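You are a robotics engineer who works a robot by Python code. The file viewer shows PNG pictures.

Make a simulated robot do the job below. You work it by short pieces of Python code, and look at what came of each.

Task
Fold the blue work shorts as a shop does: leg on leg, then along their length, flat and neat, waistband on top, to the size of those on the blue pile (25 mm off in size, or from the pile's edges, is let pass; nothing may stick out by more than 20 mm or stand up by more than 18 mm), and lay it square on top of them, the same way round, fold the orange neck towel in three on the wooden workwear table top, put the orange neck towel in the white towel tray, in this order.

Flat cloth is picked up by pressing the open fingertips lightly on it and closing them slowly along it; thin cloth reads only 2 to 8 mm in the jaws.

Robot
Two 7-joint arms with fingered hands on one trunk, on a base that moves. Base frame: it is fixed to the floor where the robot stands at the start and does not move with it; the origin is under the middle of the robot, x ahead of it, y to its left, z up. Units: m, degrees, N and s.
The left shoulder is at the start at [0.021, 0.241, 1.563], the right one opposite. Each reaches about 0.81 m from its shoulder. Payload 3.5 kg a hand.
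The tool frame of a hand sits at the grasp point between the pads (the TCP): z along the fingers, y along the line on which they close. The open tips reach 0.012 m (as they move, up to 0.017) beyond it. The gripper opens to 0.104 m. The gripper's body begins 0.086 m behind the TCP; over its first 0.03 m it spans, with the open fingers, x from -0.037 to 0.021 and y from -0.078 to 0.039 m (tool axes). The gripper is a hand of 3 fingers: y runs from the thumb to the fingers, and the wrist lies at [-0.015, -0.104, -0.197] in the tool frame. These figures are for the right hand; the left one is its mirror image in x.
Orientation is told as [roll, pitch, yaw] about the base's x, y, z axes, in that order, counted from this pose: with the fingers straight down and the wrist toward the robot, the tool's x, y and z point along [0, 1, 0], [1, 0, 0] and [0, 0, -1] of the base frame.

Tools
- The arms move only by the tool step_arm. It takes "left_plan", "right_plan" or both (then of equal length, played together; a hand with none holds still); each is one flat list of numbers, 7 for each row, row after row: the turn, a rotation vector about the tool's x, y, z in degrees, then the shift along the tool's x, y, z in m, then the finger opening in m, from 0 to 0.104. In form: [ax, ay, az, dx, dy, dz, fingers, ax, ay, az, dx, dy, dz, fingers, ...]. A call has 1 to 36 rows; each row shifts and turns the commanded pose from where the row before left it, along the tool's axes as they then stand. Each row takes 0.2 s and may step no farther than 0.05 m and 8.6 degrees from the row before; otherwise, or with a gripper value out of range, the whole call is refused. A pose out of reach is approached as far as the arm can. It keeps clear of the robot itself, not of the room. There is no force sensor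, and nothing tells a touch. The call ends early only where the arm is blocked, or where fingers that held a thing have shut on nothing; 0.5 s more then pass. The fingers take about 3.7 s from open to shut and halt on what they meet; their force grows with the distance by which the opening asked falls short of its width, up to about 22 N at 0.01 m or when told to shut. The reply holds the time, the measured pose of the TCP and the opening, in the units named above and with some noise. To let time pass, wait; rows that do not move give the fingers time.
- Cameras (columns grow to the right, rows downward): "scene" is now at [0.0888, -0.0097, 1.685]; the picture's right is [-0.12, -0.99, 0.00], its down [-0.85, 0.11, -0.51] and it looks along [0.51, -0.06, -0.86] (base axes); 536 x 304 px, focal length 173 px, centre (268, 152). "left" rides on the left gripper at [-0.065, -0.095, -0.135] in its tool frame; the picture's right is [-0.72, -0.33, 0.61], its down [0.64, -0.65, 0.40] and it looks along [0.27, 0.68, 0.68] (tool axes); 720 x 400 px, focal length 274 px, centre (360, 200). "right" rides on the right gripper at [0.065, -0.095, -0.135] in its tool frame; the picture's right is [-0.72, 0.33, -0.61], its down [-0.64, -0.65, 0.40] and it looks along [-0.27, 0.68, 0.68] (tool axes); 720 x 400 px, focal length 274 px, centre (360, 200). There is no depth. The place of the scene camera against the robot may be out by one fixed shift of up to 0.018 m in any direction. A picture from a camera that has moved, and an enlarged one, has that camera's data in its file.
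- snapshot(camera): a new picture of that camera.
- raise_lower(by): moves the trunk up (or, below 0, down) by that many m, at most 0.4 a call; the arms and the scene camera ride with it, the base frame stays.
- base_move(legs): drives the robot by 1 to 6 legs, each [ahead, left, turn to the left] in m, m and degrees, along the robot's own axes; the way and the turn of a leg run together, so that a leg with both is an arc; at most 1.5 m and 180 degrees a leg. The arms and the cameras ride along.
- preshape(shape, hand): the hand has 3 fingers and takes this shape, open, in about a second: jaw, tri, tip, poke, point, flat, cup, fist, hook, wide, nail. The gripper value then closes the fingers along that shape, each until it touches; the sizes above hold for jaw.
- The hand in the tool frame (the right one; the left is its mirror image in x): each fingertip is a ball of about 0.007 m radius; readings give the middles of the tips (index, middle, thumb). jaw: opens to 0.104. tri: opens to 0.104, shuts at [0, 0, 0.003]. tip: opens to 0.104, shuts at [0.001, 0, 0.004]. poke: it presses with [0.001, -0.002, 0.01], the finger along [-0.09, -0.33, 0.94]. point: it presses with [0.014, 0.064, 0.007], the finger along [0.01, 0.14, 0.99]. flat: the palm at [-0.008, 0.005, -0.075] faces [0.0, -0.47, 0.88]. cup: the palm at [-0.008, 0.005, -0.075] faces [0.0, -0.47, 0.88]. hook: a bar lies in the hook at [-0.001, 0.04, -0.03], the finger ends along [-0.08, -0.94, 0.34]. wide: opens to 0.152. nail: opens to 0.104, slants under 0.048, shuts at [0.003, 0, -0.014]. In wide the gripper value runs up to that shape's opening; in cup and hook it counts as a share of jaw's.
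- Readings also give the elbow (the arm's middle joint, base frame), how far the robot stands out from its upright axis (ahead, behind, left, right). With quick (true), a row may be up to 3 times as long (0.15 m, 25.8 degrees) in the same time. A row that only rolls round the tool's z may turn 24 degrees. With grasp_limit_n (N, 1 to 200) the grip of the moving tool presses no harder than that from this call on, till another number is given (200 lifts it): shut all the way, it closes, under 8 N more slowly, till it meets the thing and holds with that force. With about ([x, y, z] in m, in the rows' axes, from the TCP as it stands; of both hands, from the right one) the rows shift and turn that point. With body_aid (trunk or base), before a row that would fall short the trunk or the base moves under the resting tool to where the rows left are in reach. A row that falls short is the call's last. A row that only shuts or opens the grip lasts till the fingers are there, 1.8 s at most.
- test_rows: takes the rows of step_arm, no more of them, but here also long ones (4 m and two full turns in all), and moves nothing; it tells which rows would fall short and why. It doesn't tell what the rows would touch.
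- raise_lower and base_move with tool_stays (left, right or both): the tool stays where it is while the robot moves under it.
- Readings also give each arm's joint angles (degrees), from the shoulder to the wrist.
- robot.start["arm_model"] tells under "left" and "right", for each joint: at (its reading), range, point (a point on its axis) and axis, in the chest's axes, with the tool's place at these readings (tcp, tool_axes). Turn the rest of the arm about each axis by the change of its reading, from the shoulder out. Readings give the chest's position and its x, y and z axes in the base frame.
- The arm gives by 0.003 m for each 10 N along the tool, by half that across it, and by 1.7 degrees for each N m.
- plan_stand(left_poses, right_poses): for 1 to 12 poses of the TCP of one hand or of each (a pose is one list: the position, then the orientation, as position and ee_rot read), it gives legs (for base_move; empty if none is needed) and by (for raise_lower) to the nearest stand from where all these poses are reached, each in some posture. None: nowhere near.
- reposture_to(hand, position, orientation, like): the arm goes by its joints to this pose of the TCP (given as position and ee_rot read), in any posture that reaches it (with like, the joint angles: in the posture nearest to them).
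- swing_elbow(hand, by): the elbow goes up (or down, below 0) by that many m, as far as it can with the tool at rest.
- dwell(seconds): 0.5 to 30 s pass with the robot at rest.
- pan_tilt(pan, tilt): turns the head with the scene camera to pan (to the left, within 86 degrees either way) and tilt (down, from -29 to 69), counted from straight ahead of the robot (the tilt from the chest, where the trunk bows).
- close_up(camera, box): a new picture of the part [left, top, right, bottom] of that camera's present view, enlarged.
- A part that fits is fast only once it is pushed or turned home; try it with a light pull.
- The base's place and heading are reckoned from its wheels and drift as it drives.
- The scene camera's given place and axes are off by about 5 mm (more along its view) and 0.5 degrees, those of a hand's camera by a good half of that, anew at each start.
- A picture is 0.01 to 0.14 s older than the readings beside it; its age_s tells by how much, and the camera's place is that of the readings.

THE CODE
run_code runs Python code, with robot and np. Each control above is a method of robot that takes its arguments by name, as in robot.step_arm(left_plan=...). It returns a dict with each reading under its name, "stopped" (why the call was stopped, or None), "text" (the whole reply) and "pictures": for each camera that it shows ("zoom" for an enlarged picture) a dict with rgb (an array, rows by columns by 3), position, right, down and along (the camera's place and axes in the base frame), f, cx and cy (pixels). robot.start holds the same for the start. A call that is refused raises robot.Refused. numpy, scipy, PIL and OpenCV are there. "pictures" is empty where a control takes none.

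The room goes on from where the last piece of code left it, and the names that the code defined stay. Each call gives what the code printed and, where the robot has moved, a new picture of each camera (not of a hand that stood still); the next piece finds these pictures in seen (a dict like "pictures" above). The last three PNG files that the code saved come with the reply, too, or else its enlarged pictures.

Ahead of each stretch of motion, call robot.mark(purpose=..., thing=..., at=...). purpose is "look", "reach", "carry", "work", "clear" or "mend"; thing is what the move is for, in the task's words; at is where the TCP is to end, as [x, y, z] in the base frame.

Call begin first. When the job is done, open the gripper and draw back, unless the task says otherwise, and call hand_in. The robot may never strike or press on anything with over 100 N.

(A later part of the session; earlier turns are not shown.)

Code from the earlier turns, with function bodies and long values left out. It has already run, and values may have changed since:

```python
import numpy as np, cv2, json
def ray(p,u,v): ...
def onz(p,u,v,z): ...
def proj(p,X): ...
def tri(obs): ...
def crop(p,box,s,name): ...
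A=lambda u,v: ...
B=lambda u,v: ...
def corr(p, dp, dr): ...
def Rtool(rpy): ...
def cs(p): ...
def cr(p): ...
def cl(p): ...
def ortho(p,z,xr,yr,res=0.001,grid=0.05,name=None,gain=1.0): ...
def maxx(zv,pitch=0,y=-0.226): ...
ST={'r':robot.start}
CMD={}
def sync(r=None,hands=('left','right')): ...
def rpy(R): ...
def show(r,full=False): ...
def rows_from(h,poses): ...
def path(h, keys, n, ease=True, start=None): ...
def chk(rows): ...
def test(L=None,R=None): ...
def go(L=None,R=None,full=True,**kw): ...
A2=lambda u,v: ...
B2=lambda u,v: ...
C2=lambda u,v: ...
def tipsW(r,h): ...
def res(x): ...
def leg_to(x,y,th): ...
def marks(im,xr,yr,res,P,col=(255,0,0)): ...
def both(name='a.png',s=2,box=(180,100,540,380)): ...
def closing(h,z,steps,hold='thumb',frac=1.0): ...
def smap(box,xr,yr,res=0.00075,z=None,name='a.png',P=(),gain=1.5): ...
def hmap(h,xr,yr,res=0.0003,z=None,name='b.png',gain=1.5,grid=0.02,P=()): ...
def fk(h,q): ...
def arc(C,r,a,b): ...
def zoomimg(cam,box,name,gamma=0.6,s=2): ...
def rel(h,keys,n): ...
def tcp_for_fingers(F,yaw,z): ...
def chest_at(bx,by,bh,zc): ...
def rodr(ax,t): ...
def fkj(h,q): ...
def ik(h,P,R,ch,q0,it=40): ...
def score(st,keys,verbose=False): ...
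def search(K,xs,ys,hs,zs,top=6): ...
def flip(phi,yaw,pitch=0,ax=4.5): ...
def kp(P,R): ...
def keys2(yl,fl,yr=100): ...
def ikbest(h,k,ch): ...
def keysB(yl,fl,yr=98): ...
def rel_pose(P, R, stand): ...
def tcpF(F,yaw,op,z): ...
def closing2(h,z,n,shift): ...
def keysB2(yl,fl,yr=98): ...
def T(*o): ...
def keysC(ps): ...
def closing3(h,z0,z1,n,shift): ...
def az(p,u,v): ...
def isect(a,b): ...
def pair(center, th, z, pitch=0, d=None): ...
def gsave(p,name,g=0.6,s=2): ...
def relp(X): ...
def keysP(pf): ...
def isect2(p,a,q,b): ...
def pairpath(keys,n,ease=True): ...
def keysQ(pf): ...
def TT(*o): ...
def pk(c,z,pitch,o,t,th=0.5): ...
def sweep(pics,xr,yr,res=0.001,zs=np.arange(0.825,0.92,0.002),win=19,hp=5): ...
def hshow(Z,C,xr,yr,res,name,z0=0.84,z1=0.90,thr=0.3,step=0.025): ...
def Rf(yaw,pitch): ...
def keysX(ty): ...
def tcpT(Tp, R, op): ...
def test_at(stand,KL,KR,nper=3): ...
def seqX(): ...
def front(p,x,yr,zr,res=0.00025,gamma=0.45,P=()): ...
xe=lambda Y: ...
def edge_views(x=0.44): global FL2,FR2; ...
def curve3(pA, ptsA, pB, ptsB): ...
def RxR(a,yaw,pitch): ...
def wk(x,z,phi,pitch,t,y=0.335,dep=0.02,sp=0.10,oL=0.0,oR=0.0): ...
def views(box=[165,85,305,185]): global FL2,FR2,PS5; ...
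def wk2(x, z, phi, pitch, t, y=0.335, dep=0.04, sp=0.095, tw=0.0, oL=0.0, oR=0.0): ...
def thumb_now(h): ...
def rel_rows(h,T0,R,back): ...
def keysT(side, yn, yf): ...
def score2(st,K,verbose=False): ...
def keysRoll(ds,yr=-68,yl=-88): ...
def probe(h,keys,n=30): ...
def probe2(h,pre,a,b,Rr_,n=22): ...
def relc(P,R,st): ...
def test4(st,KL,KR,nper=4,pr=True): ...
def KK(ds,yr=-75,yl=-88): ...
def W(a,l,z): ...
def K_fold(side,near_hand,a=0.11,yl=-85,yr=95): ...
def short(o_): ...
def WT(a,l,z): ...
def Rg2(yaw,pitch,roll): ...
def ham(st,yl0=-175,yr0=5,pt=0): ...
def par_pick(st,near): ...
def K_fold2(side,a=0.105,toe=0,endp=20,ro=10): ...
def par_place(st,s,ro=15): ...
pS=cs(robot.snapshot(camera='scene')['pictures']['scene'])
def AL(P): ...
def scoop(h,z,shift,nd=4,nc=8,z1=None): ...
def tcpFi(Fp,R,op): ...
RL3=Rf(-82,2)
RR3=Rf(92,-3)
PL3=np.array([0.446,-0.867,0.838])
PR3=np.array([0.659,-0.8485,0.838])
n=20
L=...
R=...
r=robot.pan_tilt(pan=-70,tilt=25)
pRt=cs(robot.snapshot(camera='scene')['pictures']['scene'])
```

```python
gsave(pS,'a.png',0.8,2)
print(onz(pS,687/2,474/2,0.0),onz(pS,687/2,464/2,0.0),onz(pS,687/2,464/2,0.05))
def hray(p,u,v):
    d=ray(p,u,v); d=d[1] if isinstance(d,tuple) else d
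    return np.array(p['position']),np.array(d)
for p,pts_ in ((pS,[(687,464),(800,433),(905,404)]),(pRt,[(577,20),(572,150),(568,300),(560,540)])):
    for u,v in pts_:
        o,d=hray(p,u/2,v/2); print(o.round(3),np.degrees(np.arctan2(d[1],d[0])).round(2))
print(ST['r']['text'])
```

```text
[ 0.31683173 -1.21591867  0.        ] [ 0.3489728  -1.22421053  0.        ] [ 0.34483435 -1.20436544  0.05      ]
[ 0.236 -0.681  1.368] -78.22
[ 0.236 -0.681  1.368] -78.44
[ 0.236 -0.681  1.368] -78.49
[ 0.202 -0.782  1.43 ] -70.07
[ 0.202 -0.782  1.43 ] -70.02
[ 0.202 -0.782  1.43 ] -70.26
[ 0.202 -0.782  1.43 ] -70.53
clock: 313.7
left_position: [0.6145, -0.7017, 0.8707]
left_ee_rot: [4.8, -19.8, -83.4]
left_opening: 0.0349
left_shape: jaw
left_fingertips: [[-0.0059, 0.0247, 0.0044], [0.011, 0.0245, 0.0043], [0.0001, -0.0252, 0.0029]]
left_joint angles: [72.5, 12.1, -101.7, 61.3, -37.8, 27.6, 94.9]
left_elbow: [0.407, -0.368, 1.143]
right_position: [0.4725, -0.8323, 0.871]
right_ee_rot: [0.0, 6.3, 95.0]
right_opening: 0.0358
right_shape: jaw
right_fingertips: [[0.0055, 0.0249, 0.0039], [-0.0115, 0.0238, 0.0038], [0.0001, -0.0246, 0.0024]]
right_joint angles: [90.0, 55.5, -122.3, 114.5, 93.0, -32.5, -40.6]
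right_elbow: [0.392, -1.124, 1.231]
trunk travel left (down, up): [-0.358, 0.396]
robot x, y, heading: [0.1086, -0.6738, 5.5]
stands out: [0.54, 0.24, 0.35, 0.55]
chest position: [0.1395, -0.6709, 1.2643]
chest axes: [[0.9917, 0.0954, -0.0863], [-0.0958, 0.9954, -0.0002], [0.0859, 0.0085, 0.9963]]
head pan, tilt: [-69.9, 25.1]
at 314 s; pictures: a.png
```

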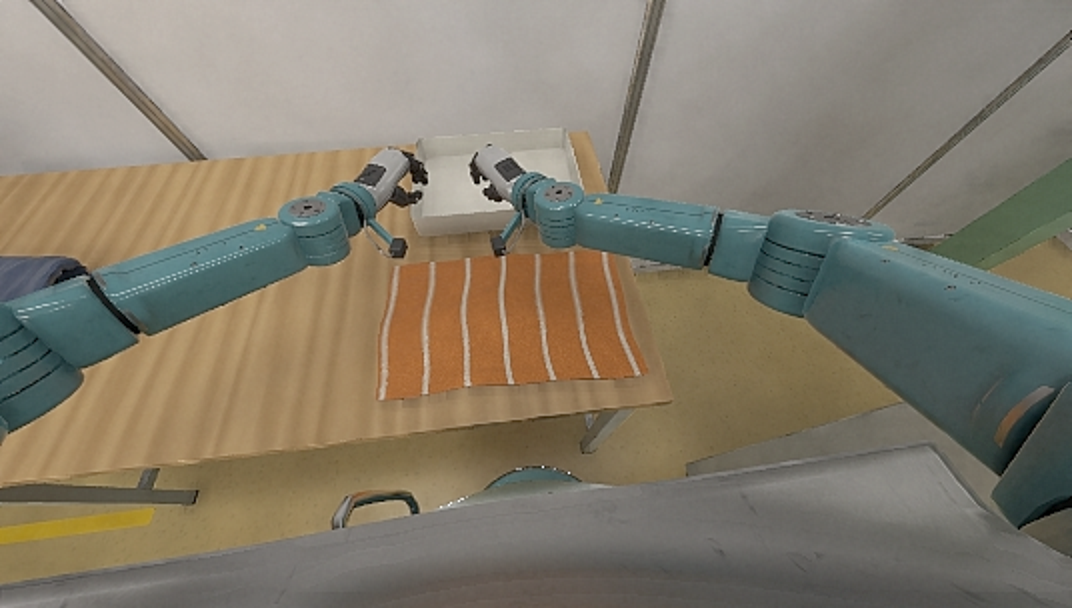

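```python
robot.mark(purpose='reach',thing='orange neck towel',at=[0.446,-0.848,0.812])
r=robot.pan_tilt(pan=-7.2,tilt=59.3); ST['r']=r; sync(r); CMD['left'][2]=0.036; CMD['right'][2]=0.036
n=18
L=path('left',[((0.56,-0.675,0.885),Rg2(-82,-14,2),0.04,0.8),((0.48,-0.70,0.887),Rf(-82,-8),0.04,1.0),((0.448,-0.82,0.867),Rf(-82,0),0.04,1.2),(PL3,RL3,0.04,0.7)],n)
R=path('right',[((0.535,-0.826,0.877),Rf(96,7),0.04,0.8),((0.61,-0.83,0.877),Rf(95,4),0.04,1.0),((0.654,-0.843,0.86),Rf(92,-2),0.04,1.2),(PR3,RR3,0.04,0.7)],n)
test(L,R)
print(np.round([[np.linalg.norm(a[0]-b[0]),a[0][0]-b[0][0],a[0][1]-b[0][1]] for a,b in zip(L,R)],3))
def elbow_bound(h,P,Rm):
    # worst-case (outermost) elbow on its circle
    r=ST['r']; Pc=np.array(r['chest position']); Rc=np.array(r['chest axes']).T
    sh=Pc+Rc@[0.02,-0.24 if h=='right' else 0.24,0]; w=P+Rm@[-0.015 if h=='right' else 0.015,-0.104,-0.197]
    d=np.linalg.norm(w-sh); u=(w-sh)/d; a=(0.302**2-0.282**2+d*d)/(2*d); rad=np.sqrt(max(0.302**2-a*a,0))
    e=np.array([0,-1.0,0]); e-=u*(e@u); e/=np.linalg.norm(e)
    return (sh+u*a+e*rad).round(3)
print(elbow_bound('right',CMD['right'][0],CMD['right'][1]))
print([elbow_bound('right',p_,r_).tolist() for p_,r_,o_ in R[::2]])
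```

```text
L (18, np.float64(1.79), np.float64(0.0318))
R (18, np.float64(1.5), np.float64(0.0209))
every row is in reach
left fingertips at the last pose, as now bent (base frame): [[0.442, -0.891, 0.832], [0.459, -0.889, 0.832], [0.442, -0.842, 0.835]]
right fingertips at the last pose, as now bent (base frame): [[0.651, -0.825, 0.836], [0.668, -0.824, 0.836], [0.659, -0.873, 0.834]]
[[ 0.185  0.127  0.135]
 [ 0.177  0.107  0.141]
 [ 0.167  0.082  0.146]
 [ 0.159  0.054  0.15 ]
 [ 0.153  0.021  0.151]
 [ 0.151 -0.018  0.149]
 [ 0.158 -0.063  0.144]
 [ 0.173 -0.104  0.137]
 [ 0.186 -0.135  0.128]
 [ 0.193 -0.158  0.11 ]
 [ 0.197 -0.178  0.084]
 [ 0.202 -0.193  0.056]
 [ 0.206 -0.203  0.033]
 [ 0.208 -0.207  0.017]
 [ 0.21  -0.21   0.004]
 [ 0.212 -0.212 -0.006]
 [ 0.213 -0.213 -0.013]
 [ 0.214 -0.213 -0.018]]
[ 0.35  -1.139  1.164]
[[0.355, -1.135, 1.164], [0.369, -1.124, 1.165], [0.386, -1.109, 1.167], [0.402, -1.092, 1.168], [0.416, -1.074, 1.168], [0.424, -1.061, 1.165], [0.428, -1.049, 1.159], [0.43, -1.042, 1.153], [0.431, -1.035, 1.148]]
at 315 s; pictures: scene
```

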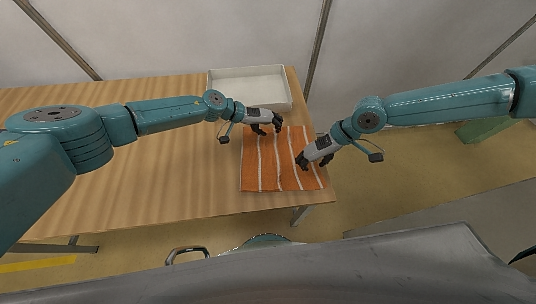

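```python
r=go(L,R)
hmap('left',(0.38,0.52),(-0.93,-0.79),0.0003,0.805,'a.png',1.3)
hmap('right',(0.58,0.72),(-0.92,-0.78),0.0003,0.805,'b.png',1.3)
print(tipsW(r,'left').round(4),tipsW(r,'right').round(4))
```

```text
t 320.8 stopped None
  left [0.4446, -0.8667, 0.8371] [0.5, 2.3, -82.2] open 0.0398 elbow [0.35, -0.507, 1.064] q [50.2, -13.4, -82.9, 68.8, -131.6, 54.7, 170.1]
     tips [[-0.0055, 0.0274, 0.0046], [0.0109, 0.0267, 0.0036], [0.0016, -0.0269, 0.003]] cmd [ 0.446 -0.867  0.838]
  right [0.6584, -0.8494, 0.8383] [0.0, -2.8, 92.2] open 0.0409 elbow [0.437, -1.03, 1.156] q [71.7, 34.1, -95.5, 49.3, 132.7, -57.4, -93.4]
     tips [[0.0062, 0.0269, 0.0033], [-0.0108, 0.0275, 0.0044], [-0.0006, -0.0284, 0.0025]] cmd [ 0.659  -0.8485  0.838 ]
  base [0.1086, -0.6738, 5.5] out [0.58, 0.24, 0.3, 0.45] chest [0.1384, -0.6713, 1.2647] [0.9918, 0.0954, -0.0852] travel [-0.358, 0.396]
[[ 0.4429 -0.8944  0.8314]
 [ 0.459  -0.8915  0.8325]
 [ 0.4425 -0.8397  0.8352]] [[ 0.6512 -0.8226  0.8363]
 [ 0.6681 -0.8213  0.8352]
 [ 0.6601 -0.8776  0.8344]]
at 321 s; pictures: scene, right, left, a.png, b.png
```

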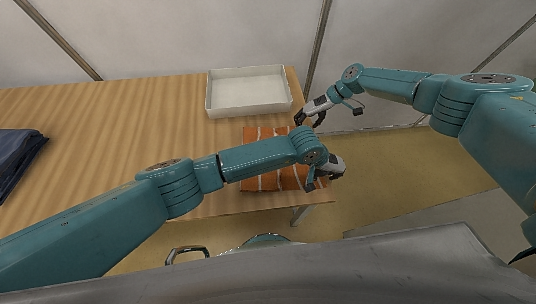

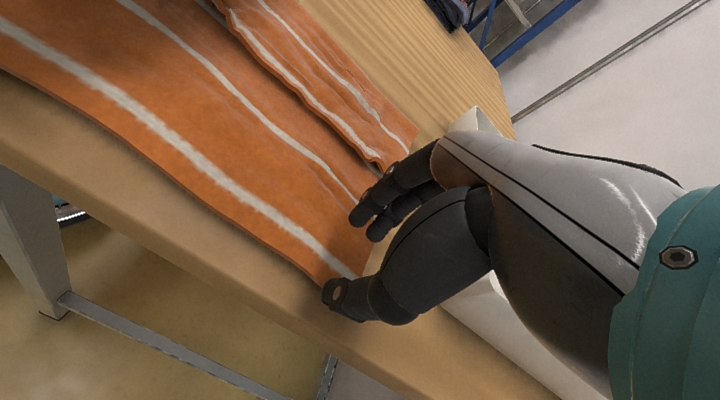

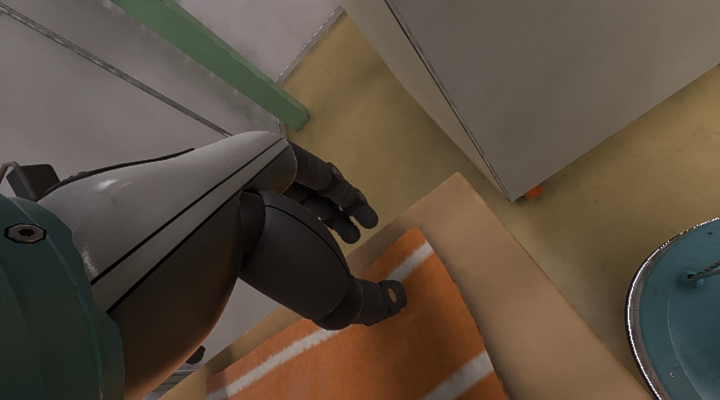

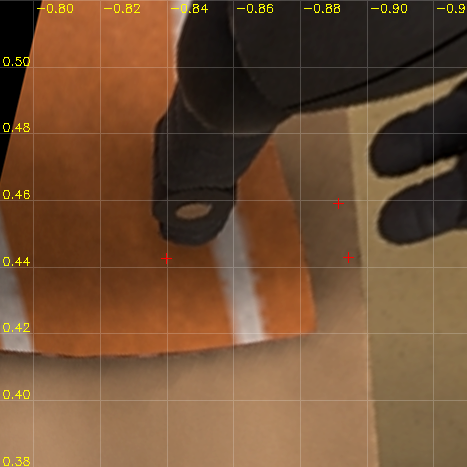

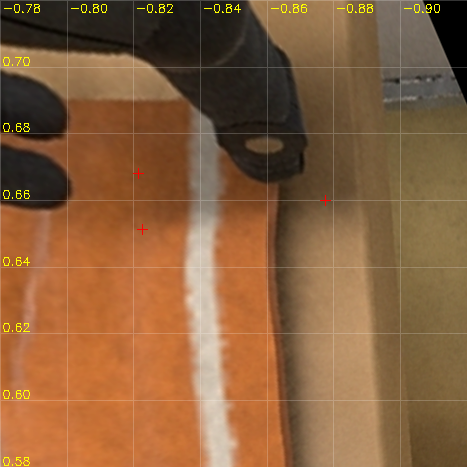

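```python
def scoop2(h,P,Rm,o,shift,nd=4,nc=8):
    A_=path(h,[(P,Rm,o)],nd)
    old=CMD[h]; CMD[h]=list(A_[-1]); B_=closing3(h,P[2],P[2],nc,shift); CMD[h]=old
    return A_+B_
L=scoop2('left',np.array([0.446,-0.866,0.812]),Rf(-82,1),0.037,0.0185); R=scoop2('right',np.array([0.659,-0.846,0.8115]),Rf(92,-3),0.04,-0.020)
print(L[-1][0],R[-1][0])
L2=path('left',[((0.445,-0.862,0.835),Rf(-84,-2),0.0),((0.444,-0.81,0.895),Rf(-86,-12),0.0),((0.444,-0.735,0.915),Rf(-88,-20),0.0),((0.444,-0.625,0.83),Rf(-90,-10),0.0)],20,start=L[-1])
R2=path('right',[((0.66,-0.862,0.835),Rf(92,-3),0.0),((0.66,-0.81,0.895),Rf(91,0),0.0),((0.66,-0.735,0.912),Rg2(90,0,-3),0.0),((0.66,-0.628,0.83),Rg2(88,-8,-6),0.0)],20,start=R[-1])
test(L+L2,R+R2)
```

```text
[ 0.4434253  -0.84768004  0.812     ] [ 0.65830201 -0.82601218  0.8115    ]
L (34, np.float64(2.46), np.float64(0.0225))
R (34, np.float64(1.33), np.float64(0.0234))
every row is in reach
left fingertips at the last pose, as now bent (base frame): [[0.437, -0.652, 0.831], [0.454, -0.652, 0.831], [0.444, -0.599, 0.823]]
right fingertips at the last pose, as now bent (base frame): [[0.654, -0.601, 0.83], [0.671, -0.601, 0.831], [0.659, -0.655, 0.824]]
at 321 s; pictures: scene
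```

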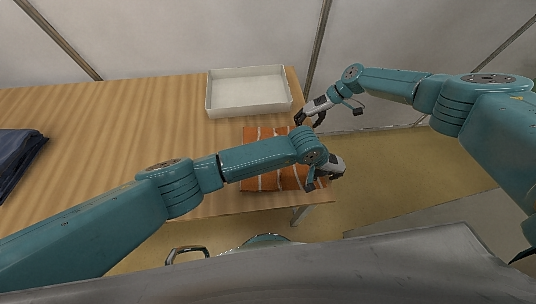

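```python
robot.mark(purpose='reach',thing='orange neck towel',at=[0.443,-0.848,0.812])
r=go(L,R)
zoomimg('left',[310,190,470,300],'a.png',0.6); zoomimg('right',[270,190,430,300],'b.png',0.6)
```

```text
t 324.1 stopped None
  left [0.4422, -0.8477, 0.8125] [0.4, 1.2, -82.2] open 0.0047 elbow [0.342, -0.488, 1.05] q [47.5, -9.5, -83.3, 70.2, -132.0, 51.4, 167.9]
     tips [[-0.0049, 0.0072, 0.0029], [0.0106, 0.0043, 0.0011], [0.0005, 0.0027, -0.002]] cmd [ 0.4434 -0.8477  0.812 ]
  right [0.6582, -0.827, 0.8143] [0.0, -2.8, 92.2] open 0.0073 elbow [0.44, -1.005, 1.138] q [68.6, 29.0, -93.7, 43.5, 131.7, -56.5, -94.9]
     tips [[0.0061, 0.0097, 0.0026], [-0.0101, 0.0076, 0.0034], [0.0013, -0.0052, 0.0]] cmd [ 0.6583 -0.826   0.8115]
  base [0.1086, -0.6738, 5.5] out [0.58, 0.24, 0.3, 0.42] chest [0.138, -0.6711, 1.2648] [0.9918, 0.0954, -0.0848] travel [-0.358, 0.396]
at 324 s; pictures: scene, right, left, a.png, b.png
```

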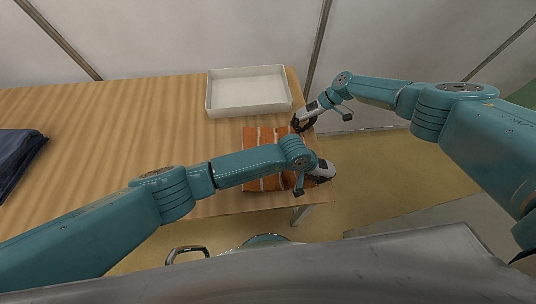

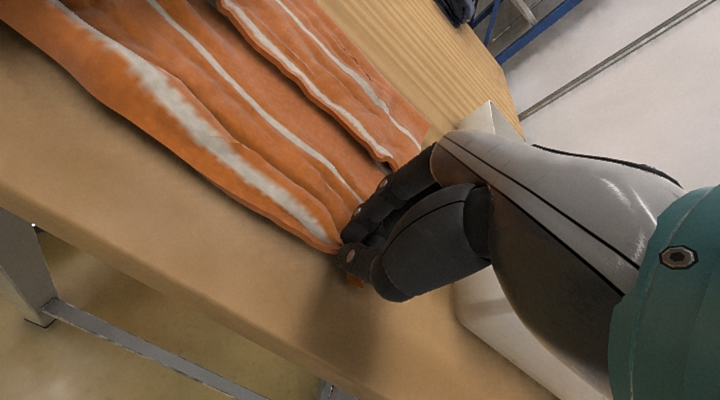

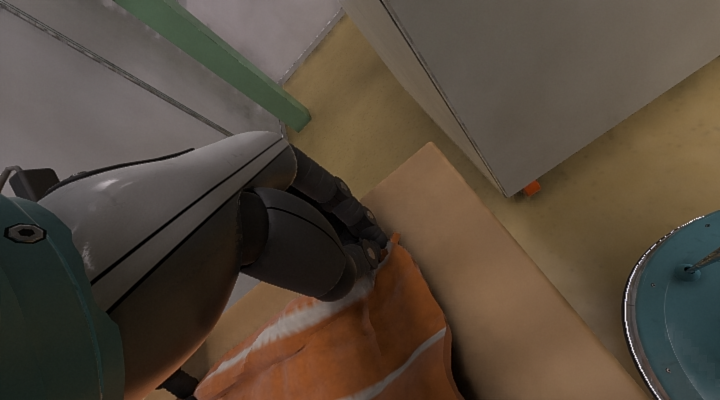

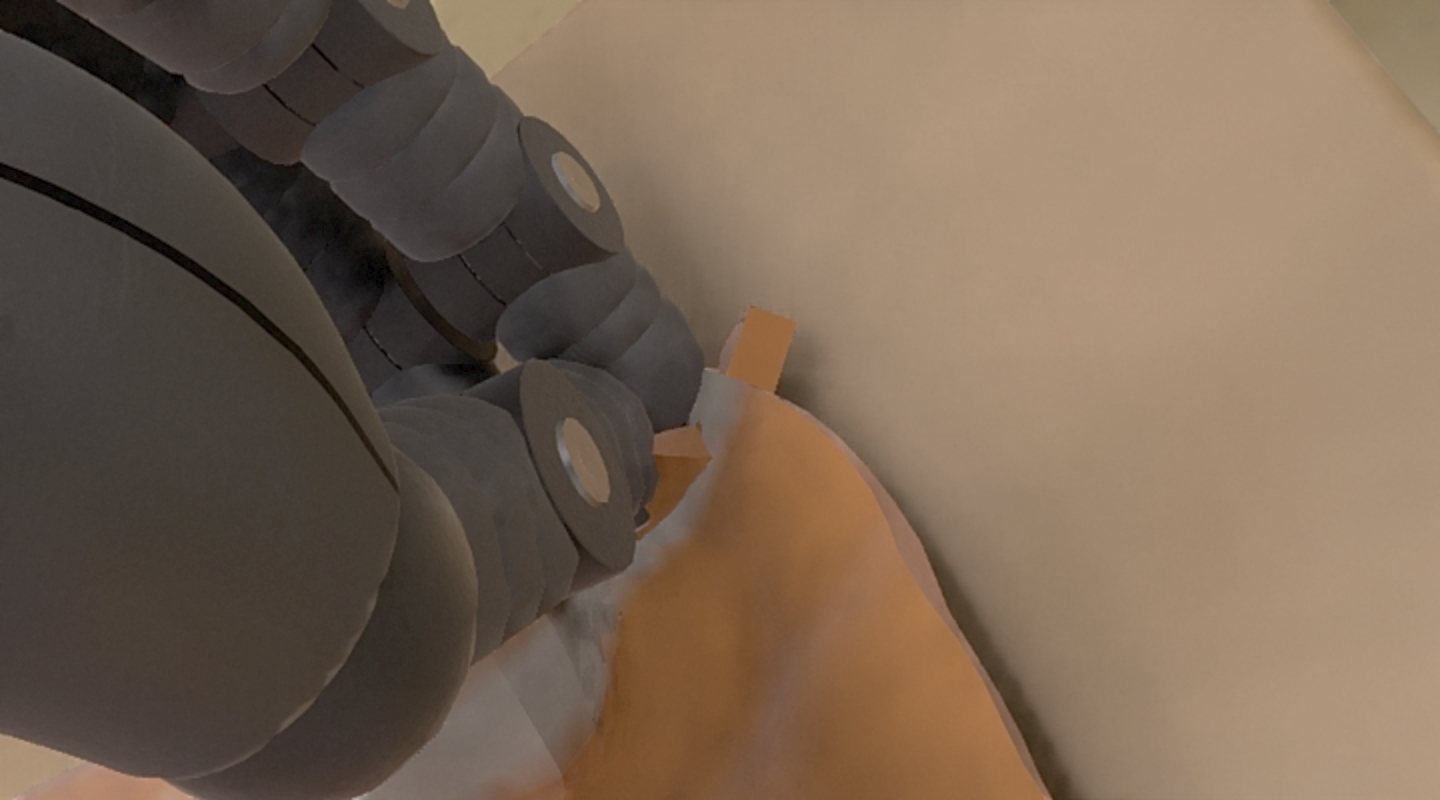

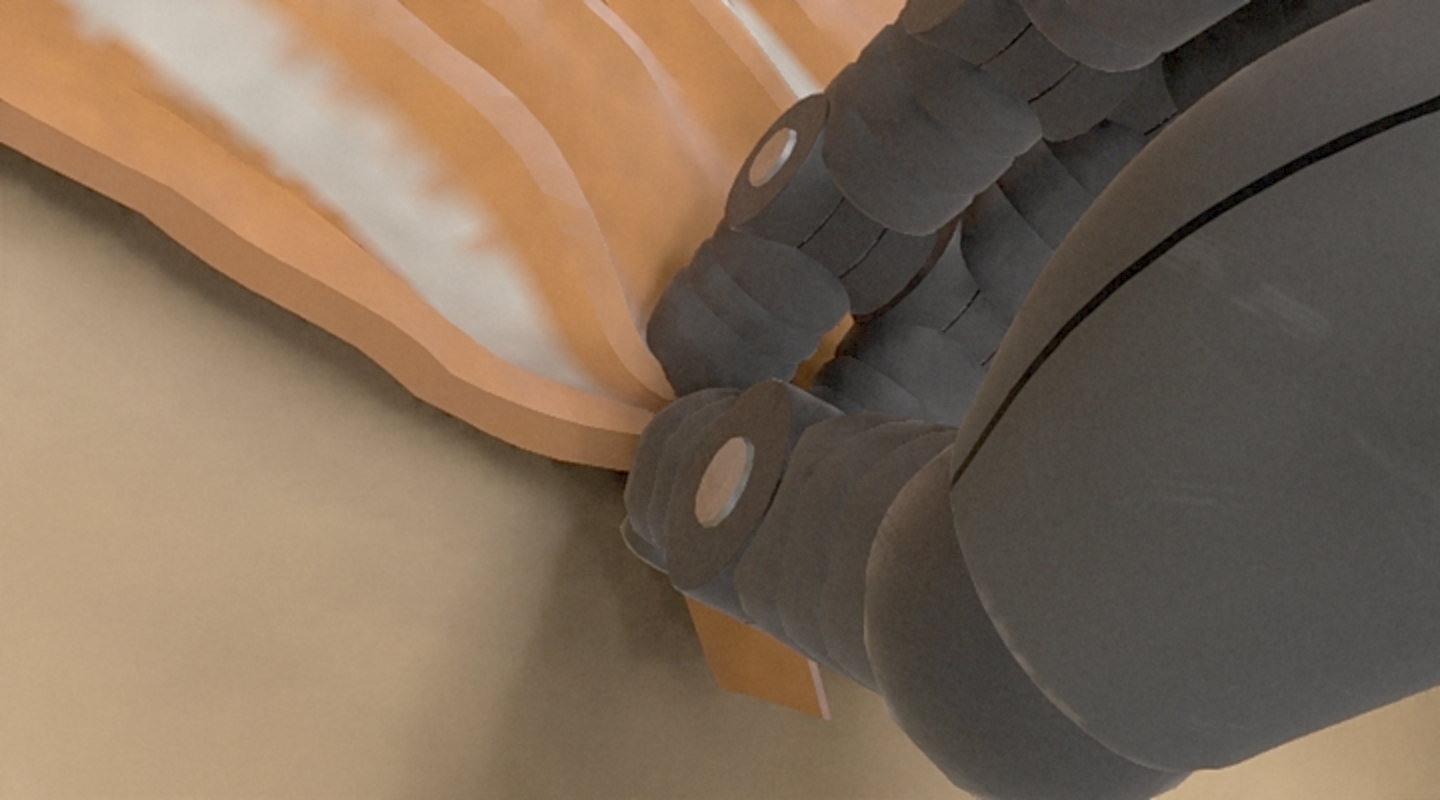

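```python
L=path('left',[((0.4445,-0.851,0.826),Rf(-83,0),0.0),((0.445,-0.861,0.842),Rf(-84,-2),0.0)],7)
R=path('right',[((0.659,-0.836,0.825),Rf(92,-3),0.0),((0.66,-0.861,0.841),Rf(92,-3),0.0)],7)
robot.mark(purpose='work',thing='orange neck towel',at=[0.444,-0.625,0.83])
r=go(L,R)
pz=smap([175,110,335,215],(0.33,0.75),(-0.92,-0.50),0.0005,0.808,'c.png',gain=1.2)
zoomimg('left',[310,190,470,300],'a.png',0.6); zoomimg('right',[270,190,430,300],'b.png',0.6)
```

```text
t 325.7 stopped stopped in row 7 (left hand): the held thing left the tool; the commanded pose is now the measured one
  left [0.4436, -0.8596, 0.8404] [0.5, -1.7, -84.1] open 0.0 elbow [0.348, -0.487, 1.054] q [48.9, -9.3, -81.5, 73.4, -130.1, 52.3, 166.6]
     tips [[-0.0059, 0.002, 0.004], [0.0115, 0.0043, 0.0045], [0.0026, 0.0011, 0.0011]] cmd [ 0.445 -0.861  0.842]
  right [0.6585, -0.8595, 0.8407] [0.0, -2.8, 92.3] open 0.0 elbow [0.436, -1.036, 1.158] q [72.2, 35.4, -96.1, 49.6, 133.4, -58.0, -94.2]
     tips [[0.0066, 0.0046, 0.0039], [-0.0112, 0.0035, 0.0025], [-0.0007, -0.0012, 0.0006]] cmd [ 0.66  -0.861  0.841]
  base [0.1086, -0.6738, 5.5] out [0.58, 0.24, 0.3, 0.45] chest [0.1386, -0.6713, 1.2638] [0.9917, 0.0954, -0.0857] travel [-0.358, 0.396]
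clock: 325.7
left_position: [0.4436, -0.8596, 0.8404]
left_ee_rot: [0.5, -1.7, -84.1]
left_opening: 0.0
left_shape: jaw
left_fingertips: [[-0.0059, 0.002, 0.004], [0.0115, 0.0043, 0.0045], [0.0026, 0.0011, 0.0011]]
left_joint angles: [48.9, -9.3, -81.5, 73.4, -130.1, 52.3, 166.6]
left_elbow: [0.348, -0.487, 1.054]
right_position: [0.6585, -0.8595, 0.8407]
right_ee_rot: [0.0, -2.8, 92.3]
right_opening: 0.0
right_shape: jaw
right_fingertips: [[0.0066, 0.0046, 0.0039], [-0.0112, 0.0035, 0.0025], [-0.0007, -0.0012, 0.0006]]
right_joint angles: [72.2, 35.4, -96.1, 49.6, 133.4, -58.0, -94.2]
right_elbow: [0.436, -1.036, 1.158]
left joints allow a turn about the tool's z of: [40.0, -10.0]
right joints allow a turn about the tool's z of: [40.0, -20.0]
trunk travel left (down, up): [-0.358, 0.396]
robot x, y, heading: [0.1086, -0.6738, 5.5]
stands out: [0.58, 0.24, 0.3, 0.45]
chest position: [0.1386, -0.6713, 1.2638]
chest axes: [[0.9917, 0.0954, -0.0857], [-0.0957, 0.9954, 0.0001], [0.0853, 0.0082, 0.9963]]
head pan, tilt: [-7.3, 59.3]
stopped in row 7 (left hand): the held thing left the tool; the commanded pose is now the measured one
at 326 s; pictures: scene, right, left, c.png, a.png, b.png
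```

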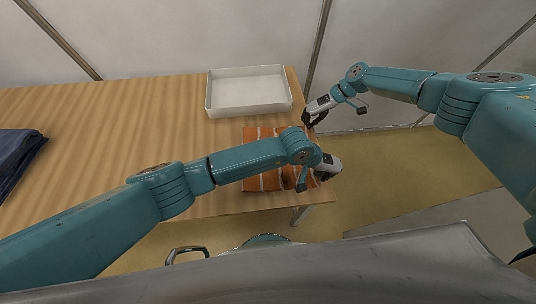

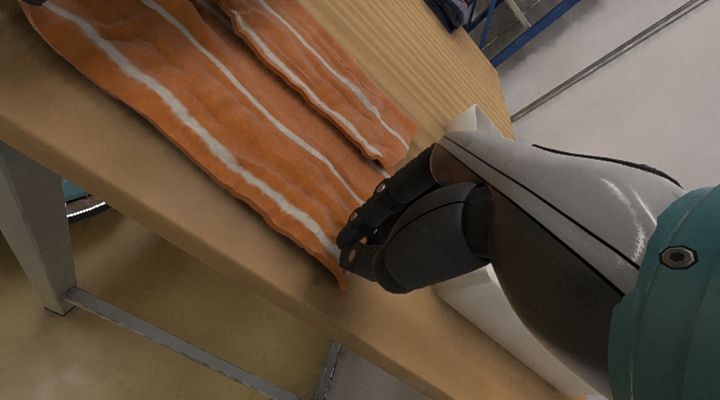

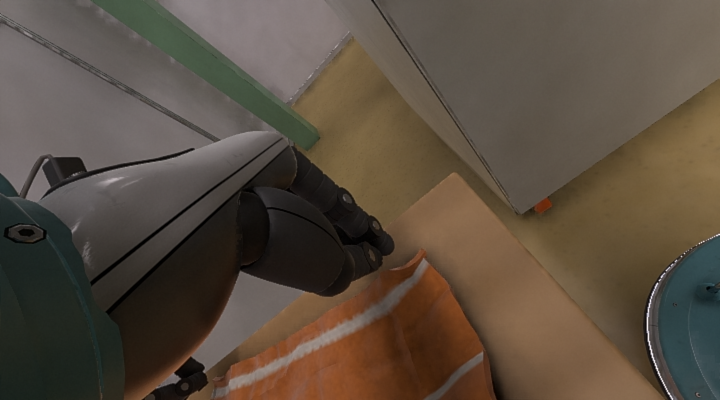

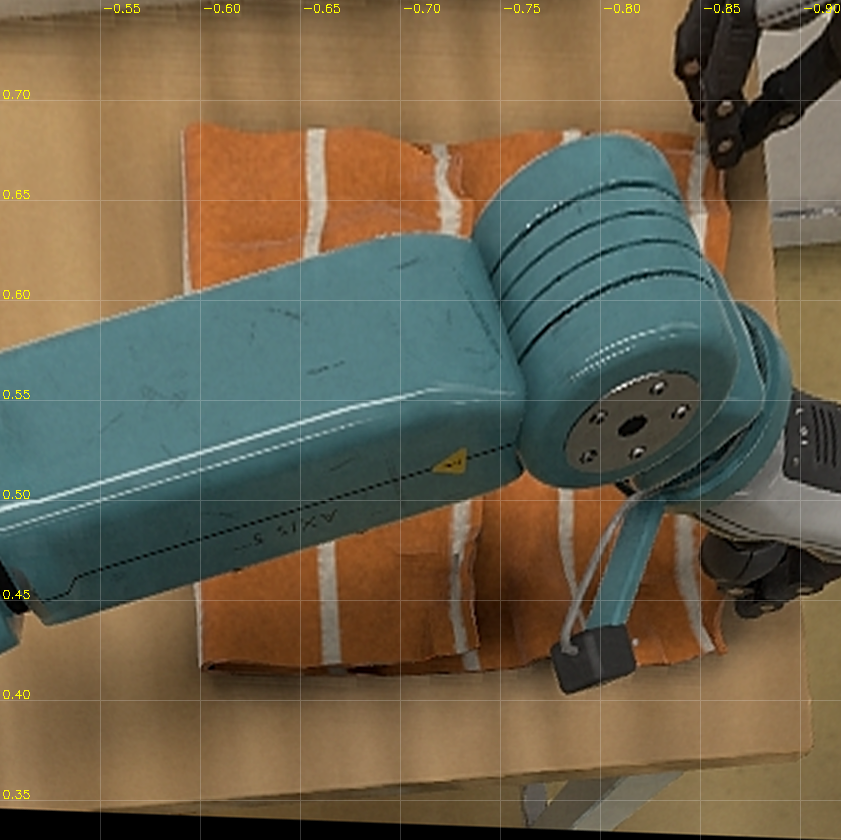

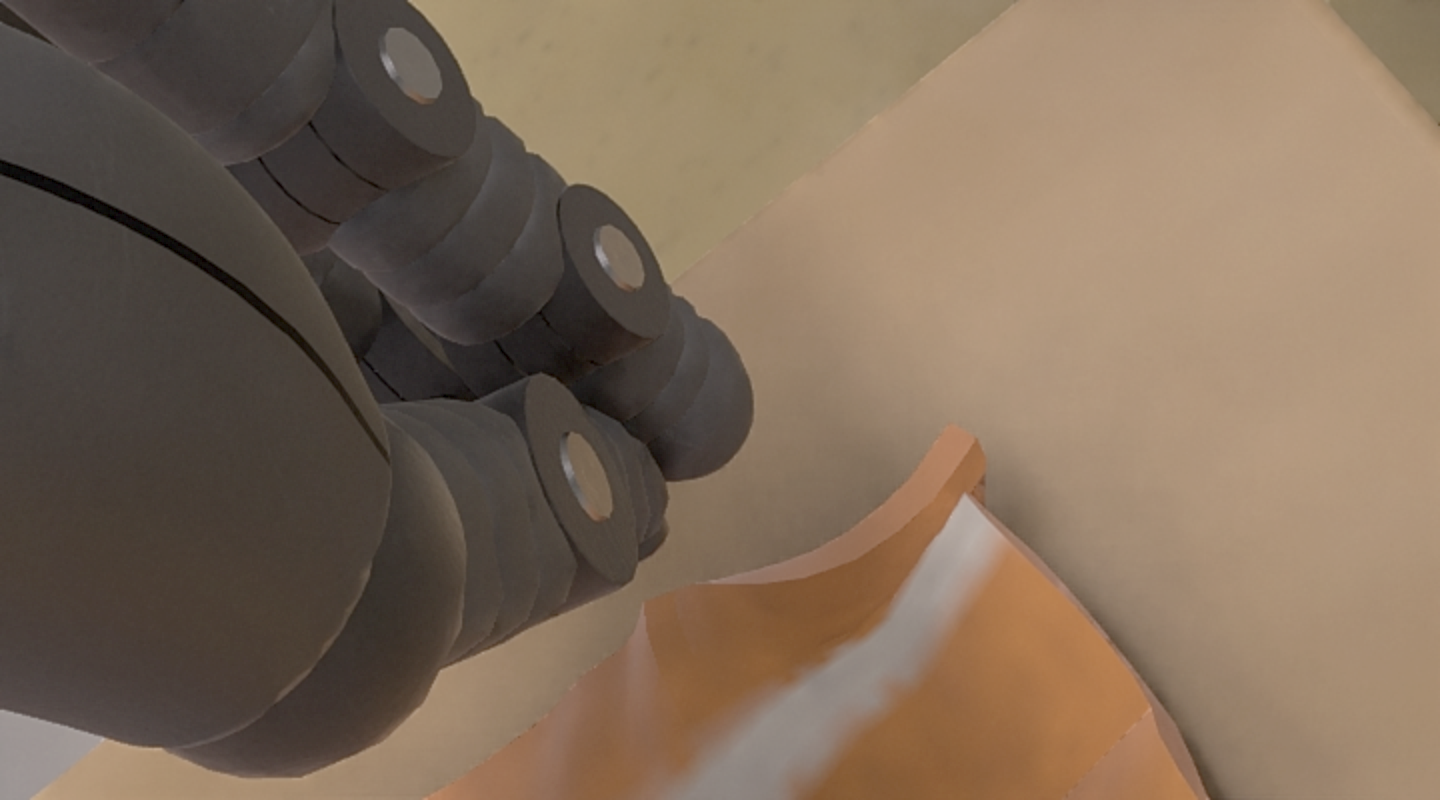

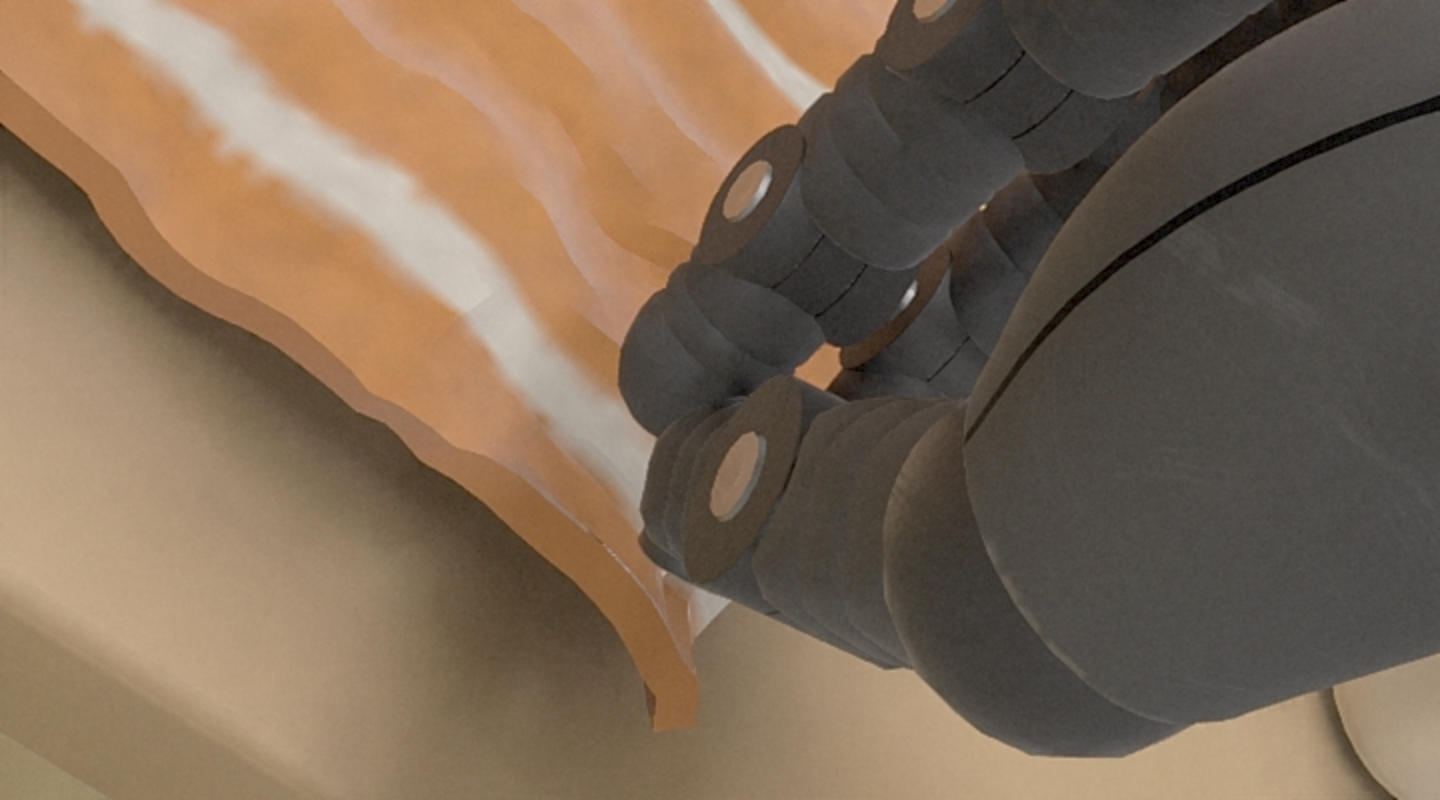

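```python
FLs=cl(robot.snapshot(camera='left')['pictures']['left']); FRs=cr(robot.snapshot(camera='right')['pictures']['right'])
ZL=cl(zoomimg('left',[200,230,500,400],'a.png',0.6)); ZR=cr(zoomimg('right',[0,0,200,111],'b.png',0.6)); ZS=cs(zoomimg('scene',[285,160,345,195],'c.png',0.7))
```

```text
at 326 s; pictures: a.png, b.png, c.png
```

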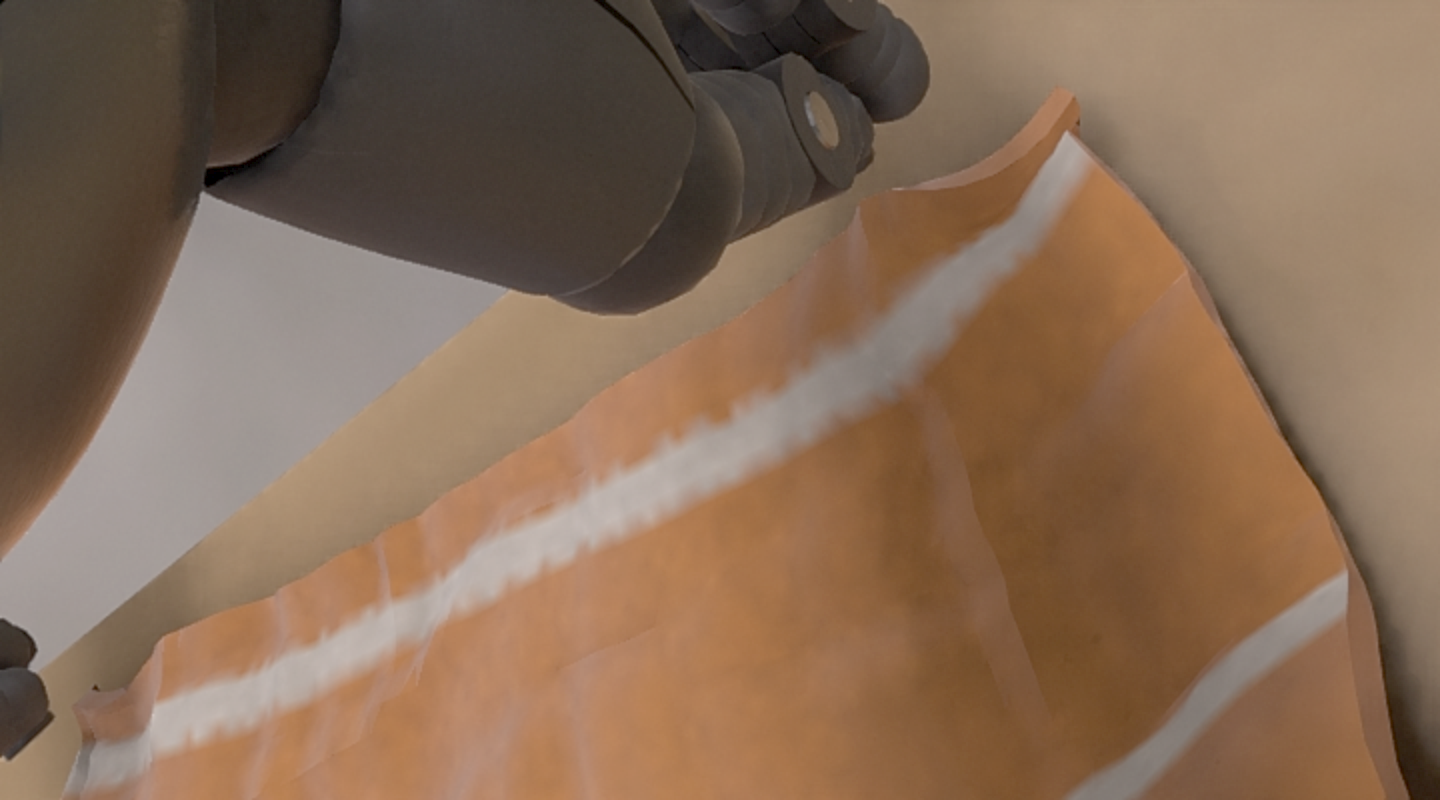

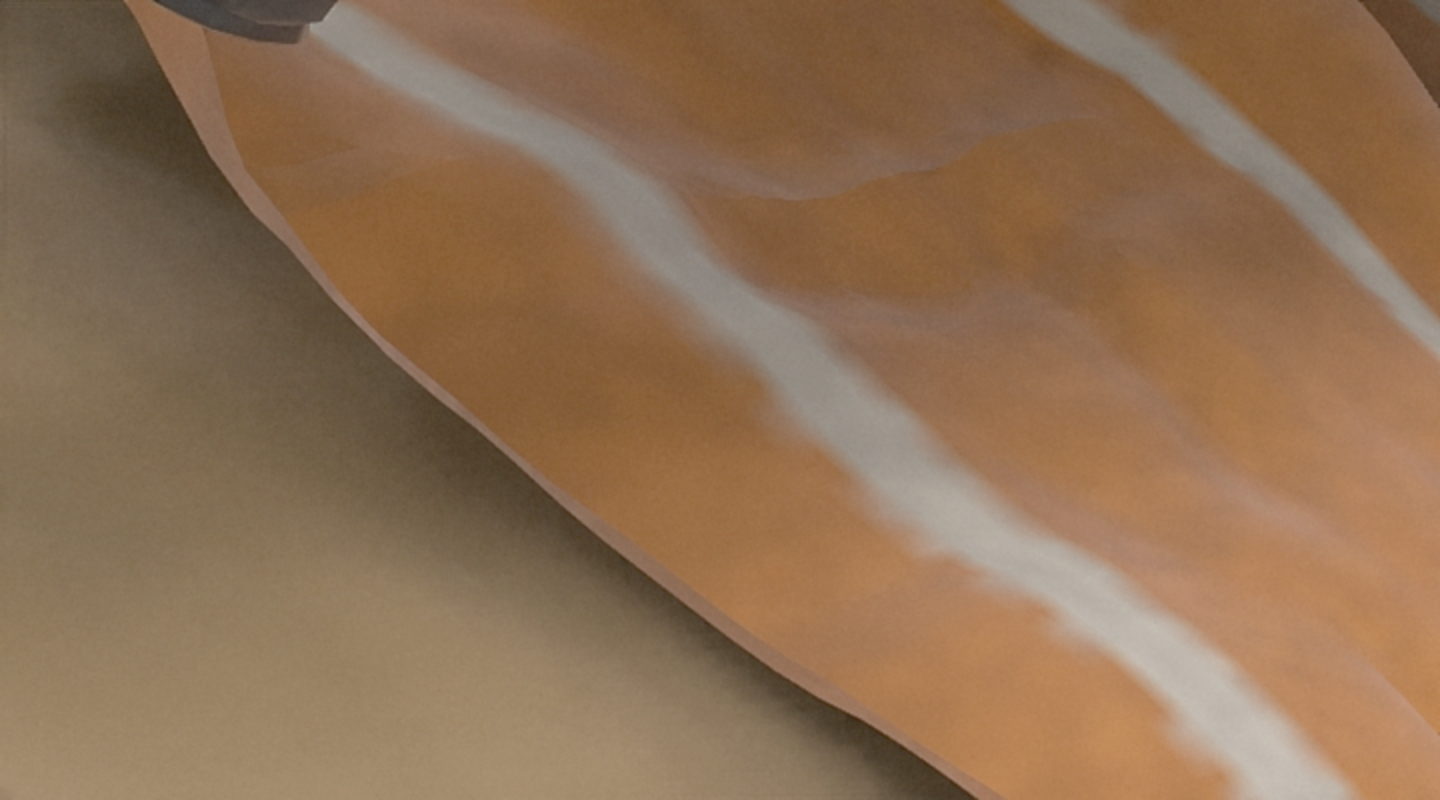

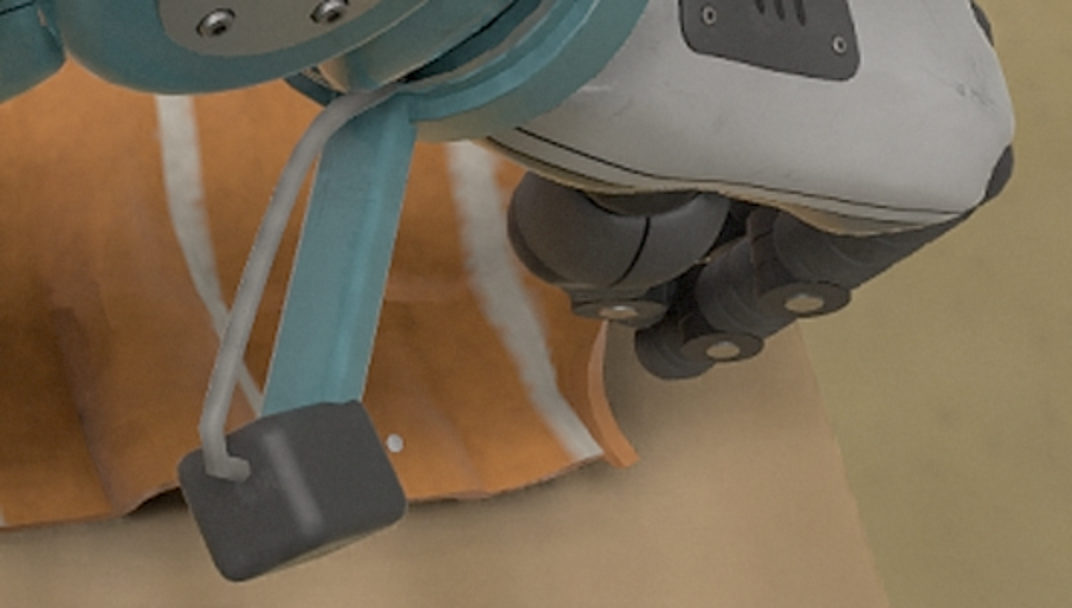

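```python
print(TT((ZL,1065,92),(ZS,627,461)), TT((ZL,1078,147),(ZS,590,457)), TT((ZL,985,165),(ZS,595,385)))
ZR2=cr(zoomimg('right',[270,190,430,300],'b.png',0.6))
print('far corner',TT((ZR2,675,725),(ZL,80,705)),TT((ZR2,675,725),(ZL,96,690)))
hmap('left',(0.38,0.56),(-0.91,-0.72),0.0003,0.807,'a.png',1.3)
hmap('right',(0.52,0.72),(-0.91,-0.72),0.0003,0.807,'c.png',1.3)
ZS2=cs(zoomimg('scene',[280,112,330,142],'b.png',0.7))
```

```text
([0.4245, -0.8629, 0.8038], [[-1.7, 0.6], [0.1, 1.5]]) ([0.4288, -0.8586, 0.7952], [[-0.8, 0.3], [0.1, 0.7]]) ([0.441, -0.86, 0.8027], [[-0.6, 0.4], [0.2, 0.6]])
far corner ([0.6824, -0.8615, 0.8062], [[6.3, -2.4], [3.0, -2.7]]) ([0.6814, -0.8627, 0.8051], [[-2.4, 0.8], [-1.1, 1.0]])
at 326 s; pictures: a.png, c.png, b.png
```

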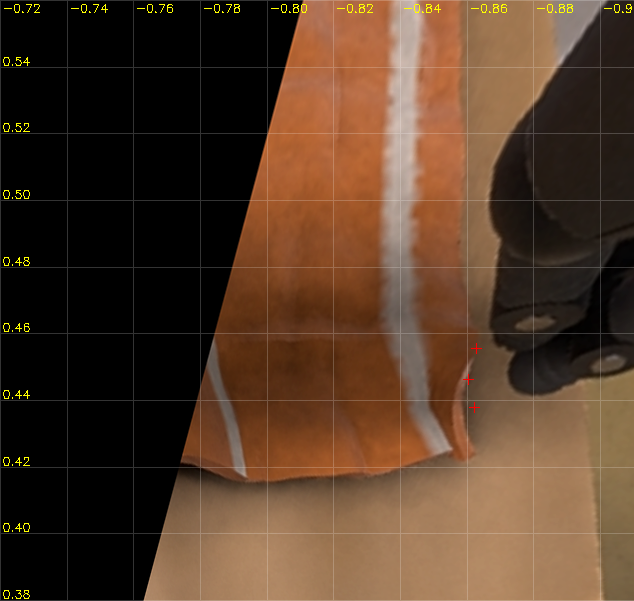

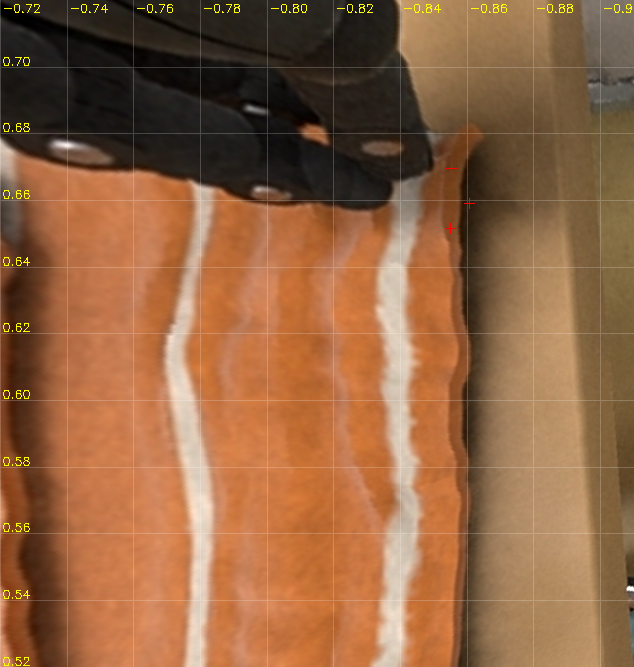

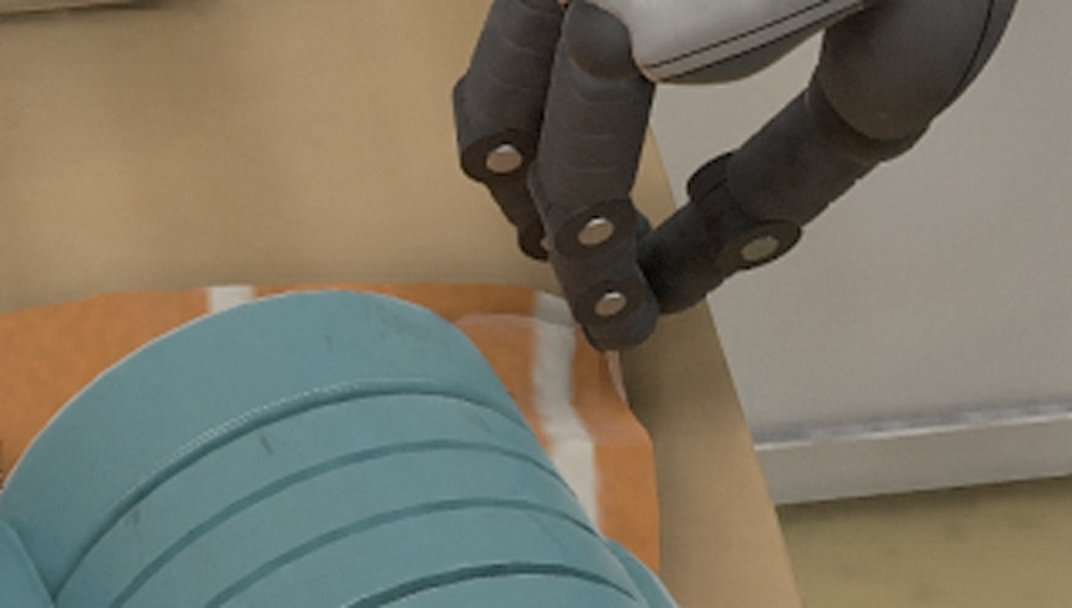

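```python
CMD['left'][2]=0.0; CMD['right'][2]=0.0
def regrip(h,P,Rm,o,shift,nc=12):
    A_=path(h,[(P+[0,0,0.02],Rm,o,11),(P,Rm,o,3)],14,False)
    old=CMD[h]; CMD[h]=list(A_[-1]); B_=closing3(h,P[2],P[2],nc,shift); CMD[h]=old
    return A_+B_
L=regrip('left',np.array([0.447,-0.8365,0.8122]),Rf(-86,0),0.06,0.007); R=regrip('right',np.array([0.657,-0.835,0.8118]),Rf(91,-1.5),0.06,-0.007)
test(L,R); print(L[-1][0],R[-1][0])
robot.mark(purpose='mend',thing='orange neck towel',at=[0.446,-0.83,0.812])
r=go(L,R)
zoomimg('left',[310,190,470,300],'a.png',0.6); zoomimg('right',[270,190,430,300],'b.png',0.6)
```

```text
L (28, np.float64(0.24), np.float64(0.0084))
R (28, np.float64(0.17), np.float64(0.0083))
every row is in reach
left fingertips at the last pose, as now bent (base frame): [[0.438, -0.832, 0.808], [0.459, -0.832, 0.808], [0.448, -0.829, 0.812]]
right fingertips at the last pose, as now bent (base frame): [[0.65, -0.822, 0.808], [0.668, -0.825, 0.809], [0.658, -0.831, 0.811]]
[ 0.4465117  -0.82951705  0.8122    ] [ 0.65687783 -0.82800107  0.8118    ]
t 334.8 stopped None
  left [0.4461, -0.8297, 0.8134] [0.0, -0.2, -86.1] open 0.0109 elbow [0.345, -0.469, 1.047] q [47.7, -5.9, -81.7, 72.6, -126.6, 51.4, 160.1]
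     tips [[-0.0058, 0.0119, 0.0032], [0.0115, 0.0127, 0.0037], [-0.0006, -0.0084, 0.001]] cmd [ 0.4465 -0.8295  0.8122]
  right [0.6571, -0.8279, 0.8136] [0.1, -1.6, 90.8] open 0.0109 elbow [0.44, -1.011, 1.141] q [69.4, 30.1, -95.3, 46.6, 130.8, -54.2, -91.5]
     tips [[0.0052, 0.0111, 0.0037], [-0.0107, 0.0102, 0.0019], [0.0019, -0.0078, 0.0]] cmd [ 0.6569 -0.828   0.8118]
  base [0.1086, -0.6738, 5.5] out [0.58, 0.24, 0.3, 0.43] chest [0.1382, -0.6712, 1.2638] [0.9918, 0.0954, -0.0854] travel [-0.358, 0.396]
at 335 s; pictures: scene, right, left, a.png, b.png
```

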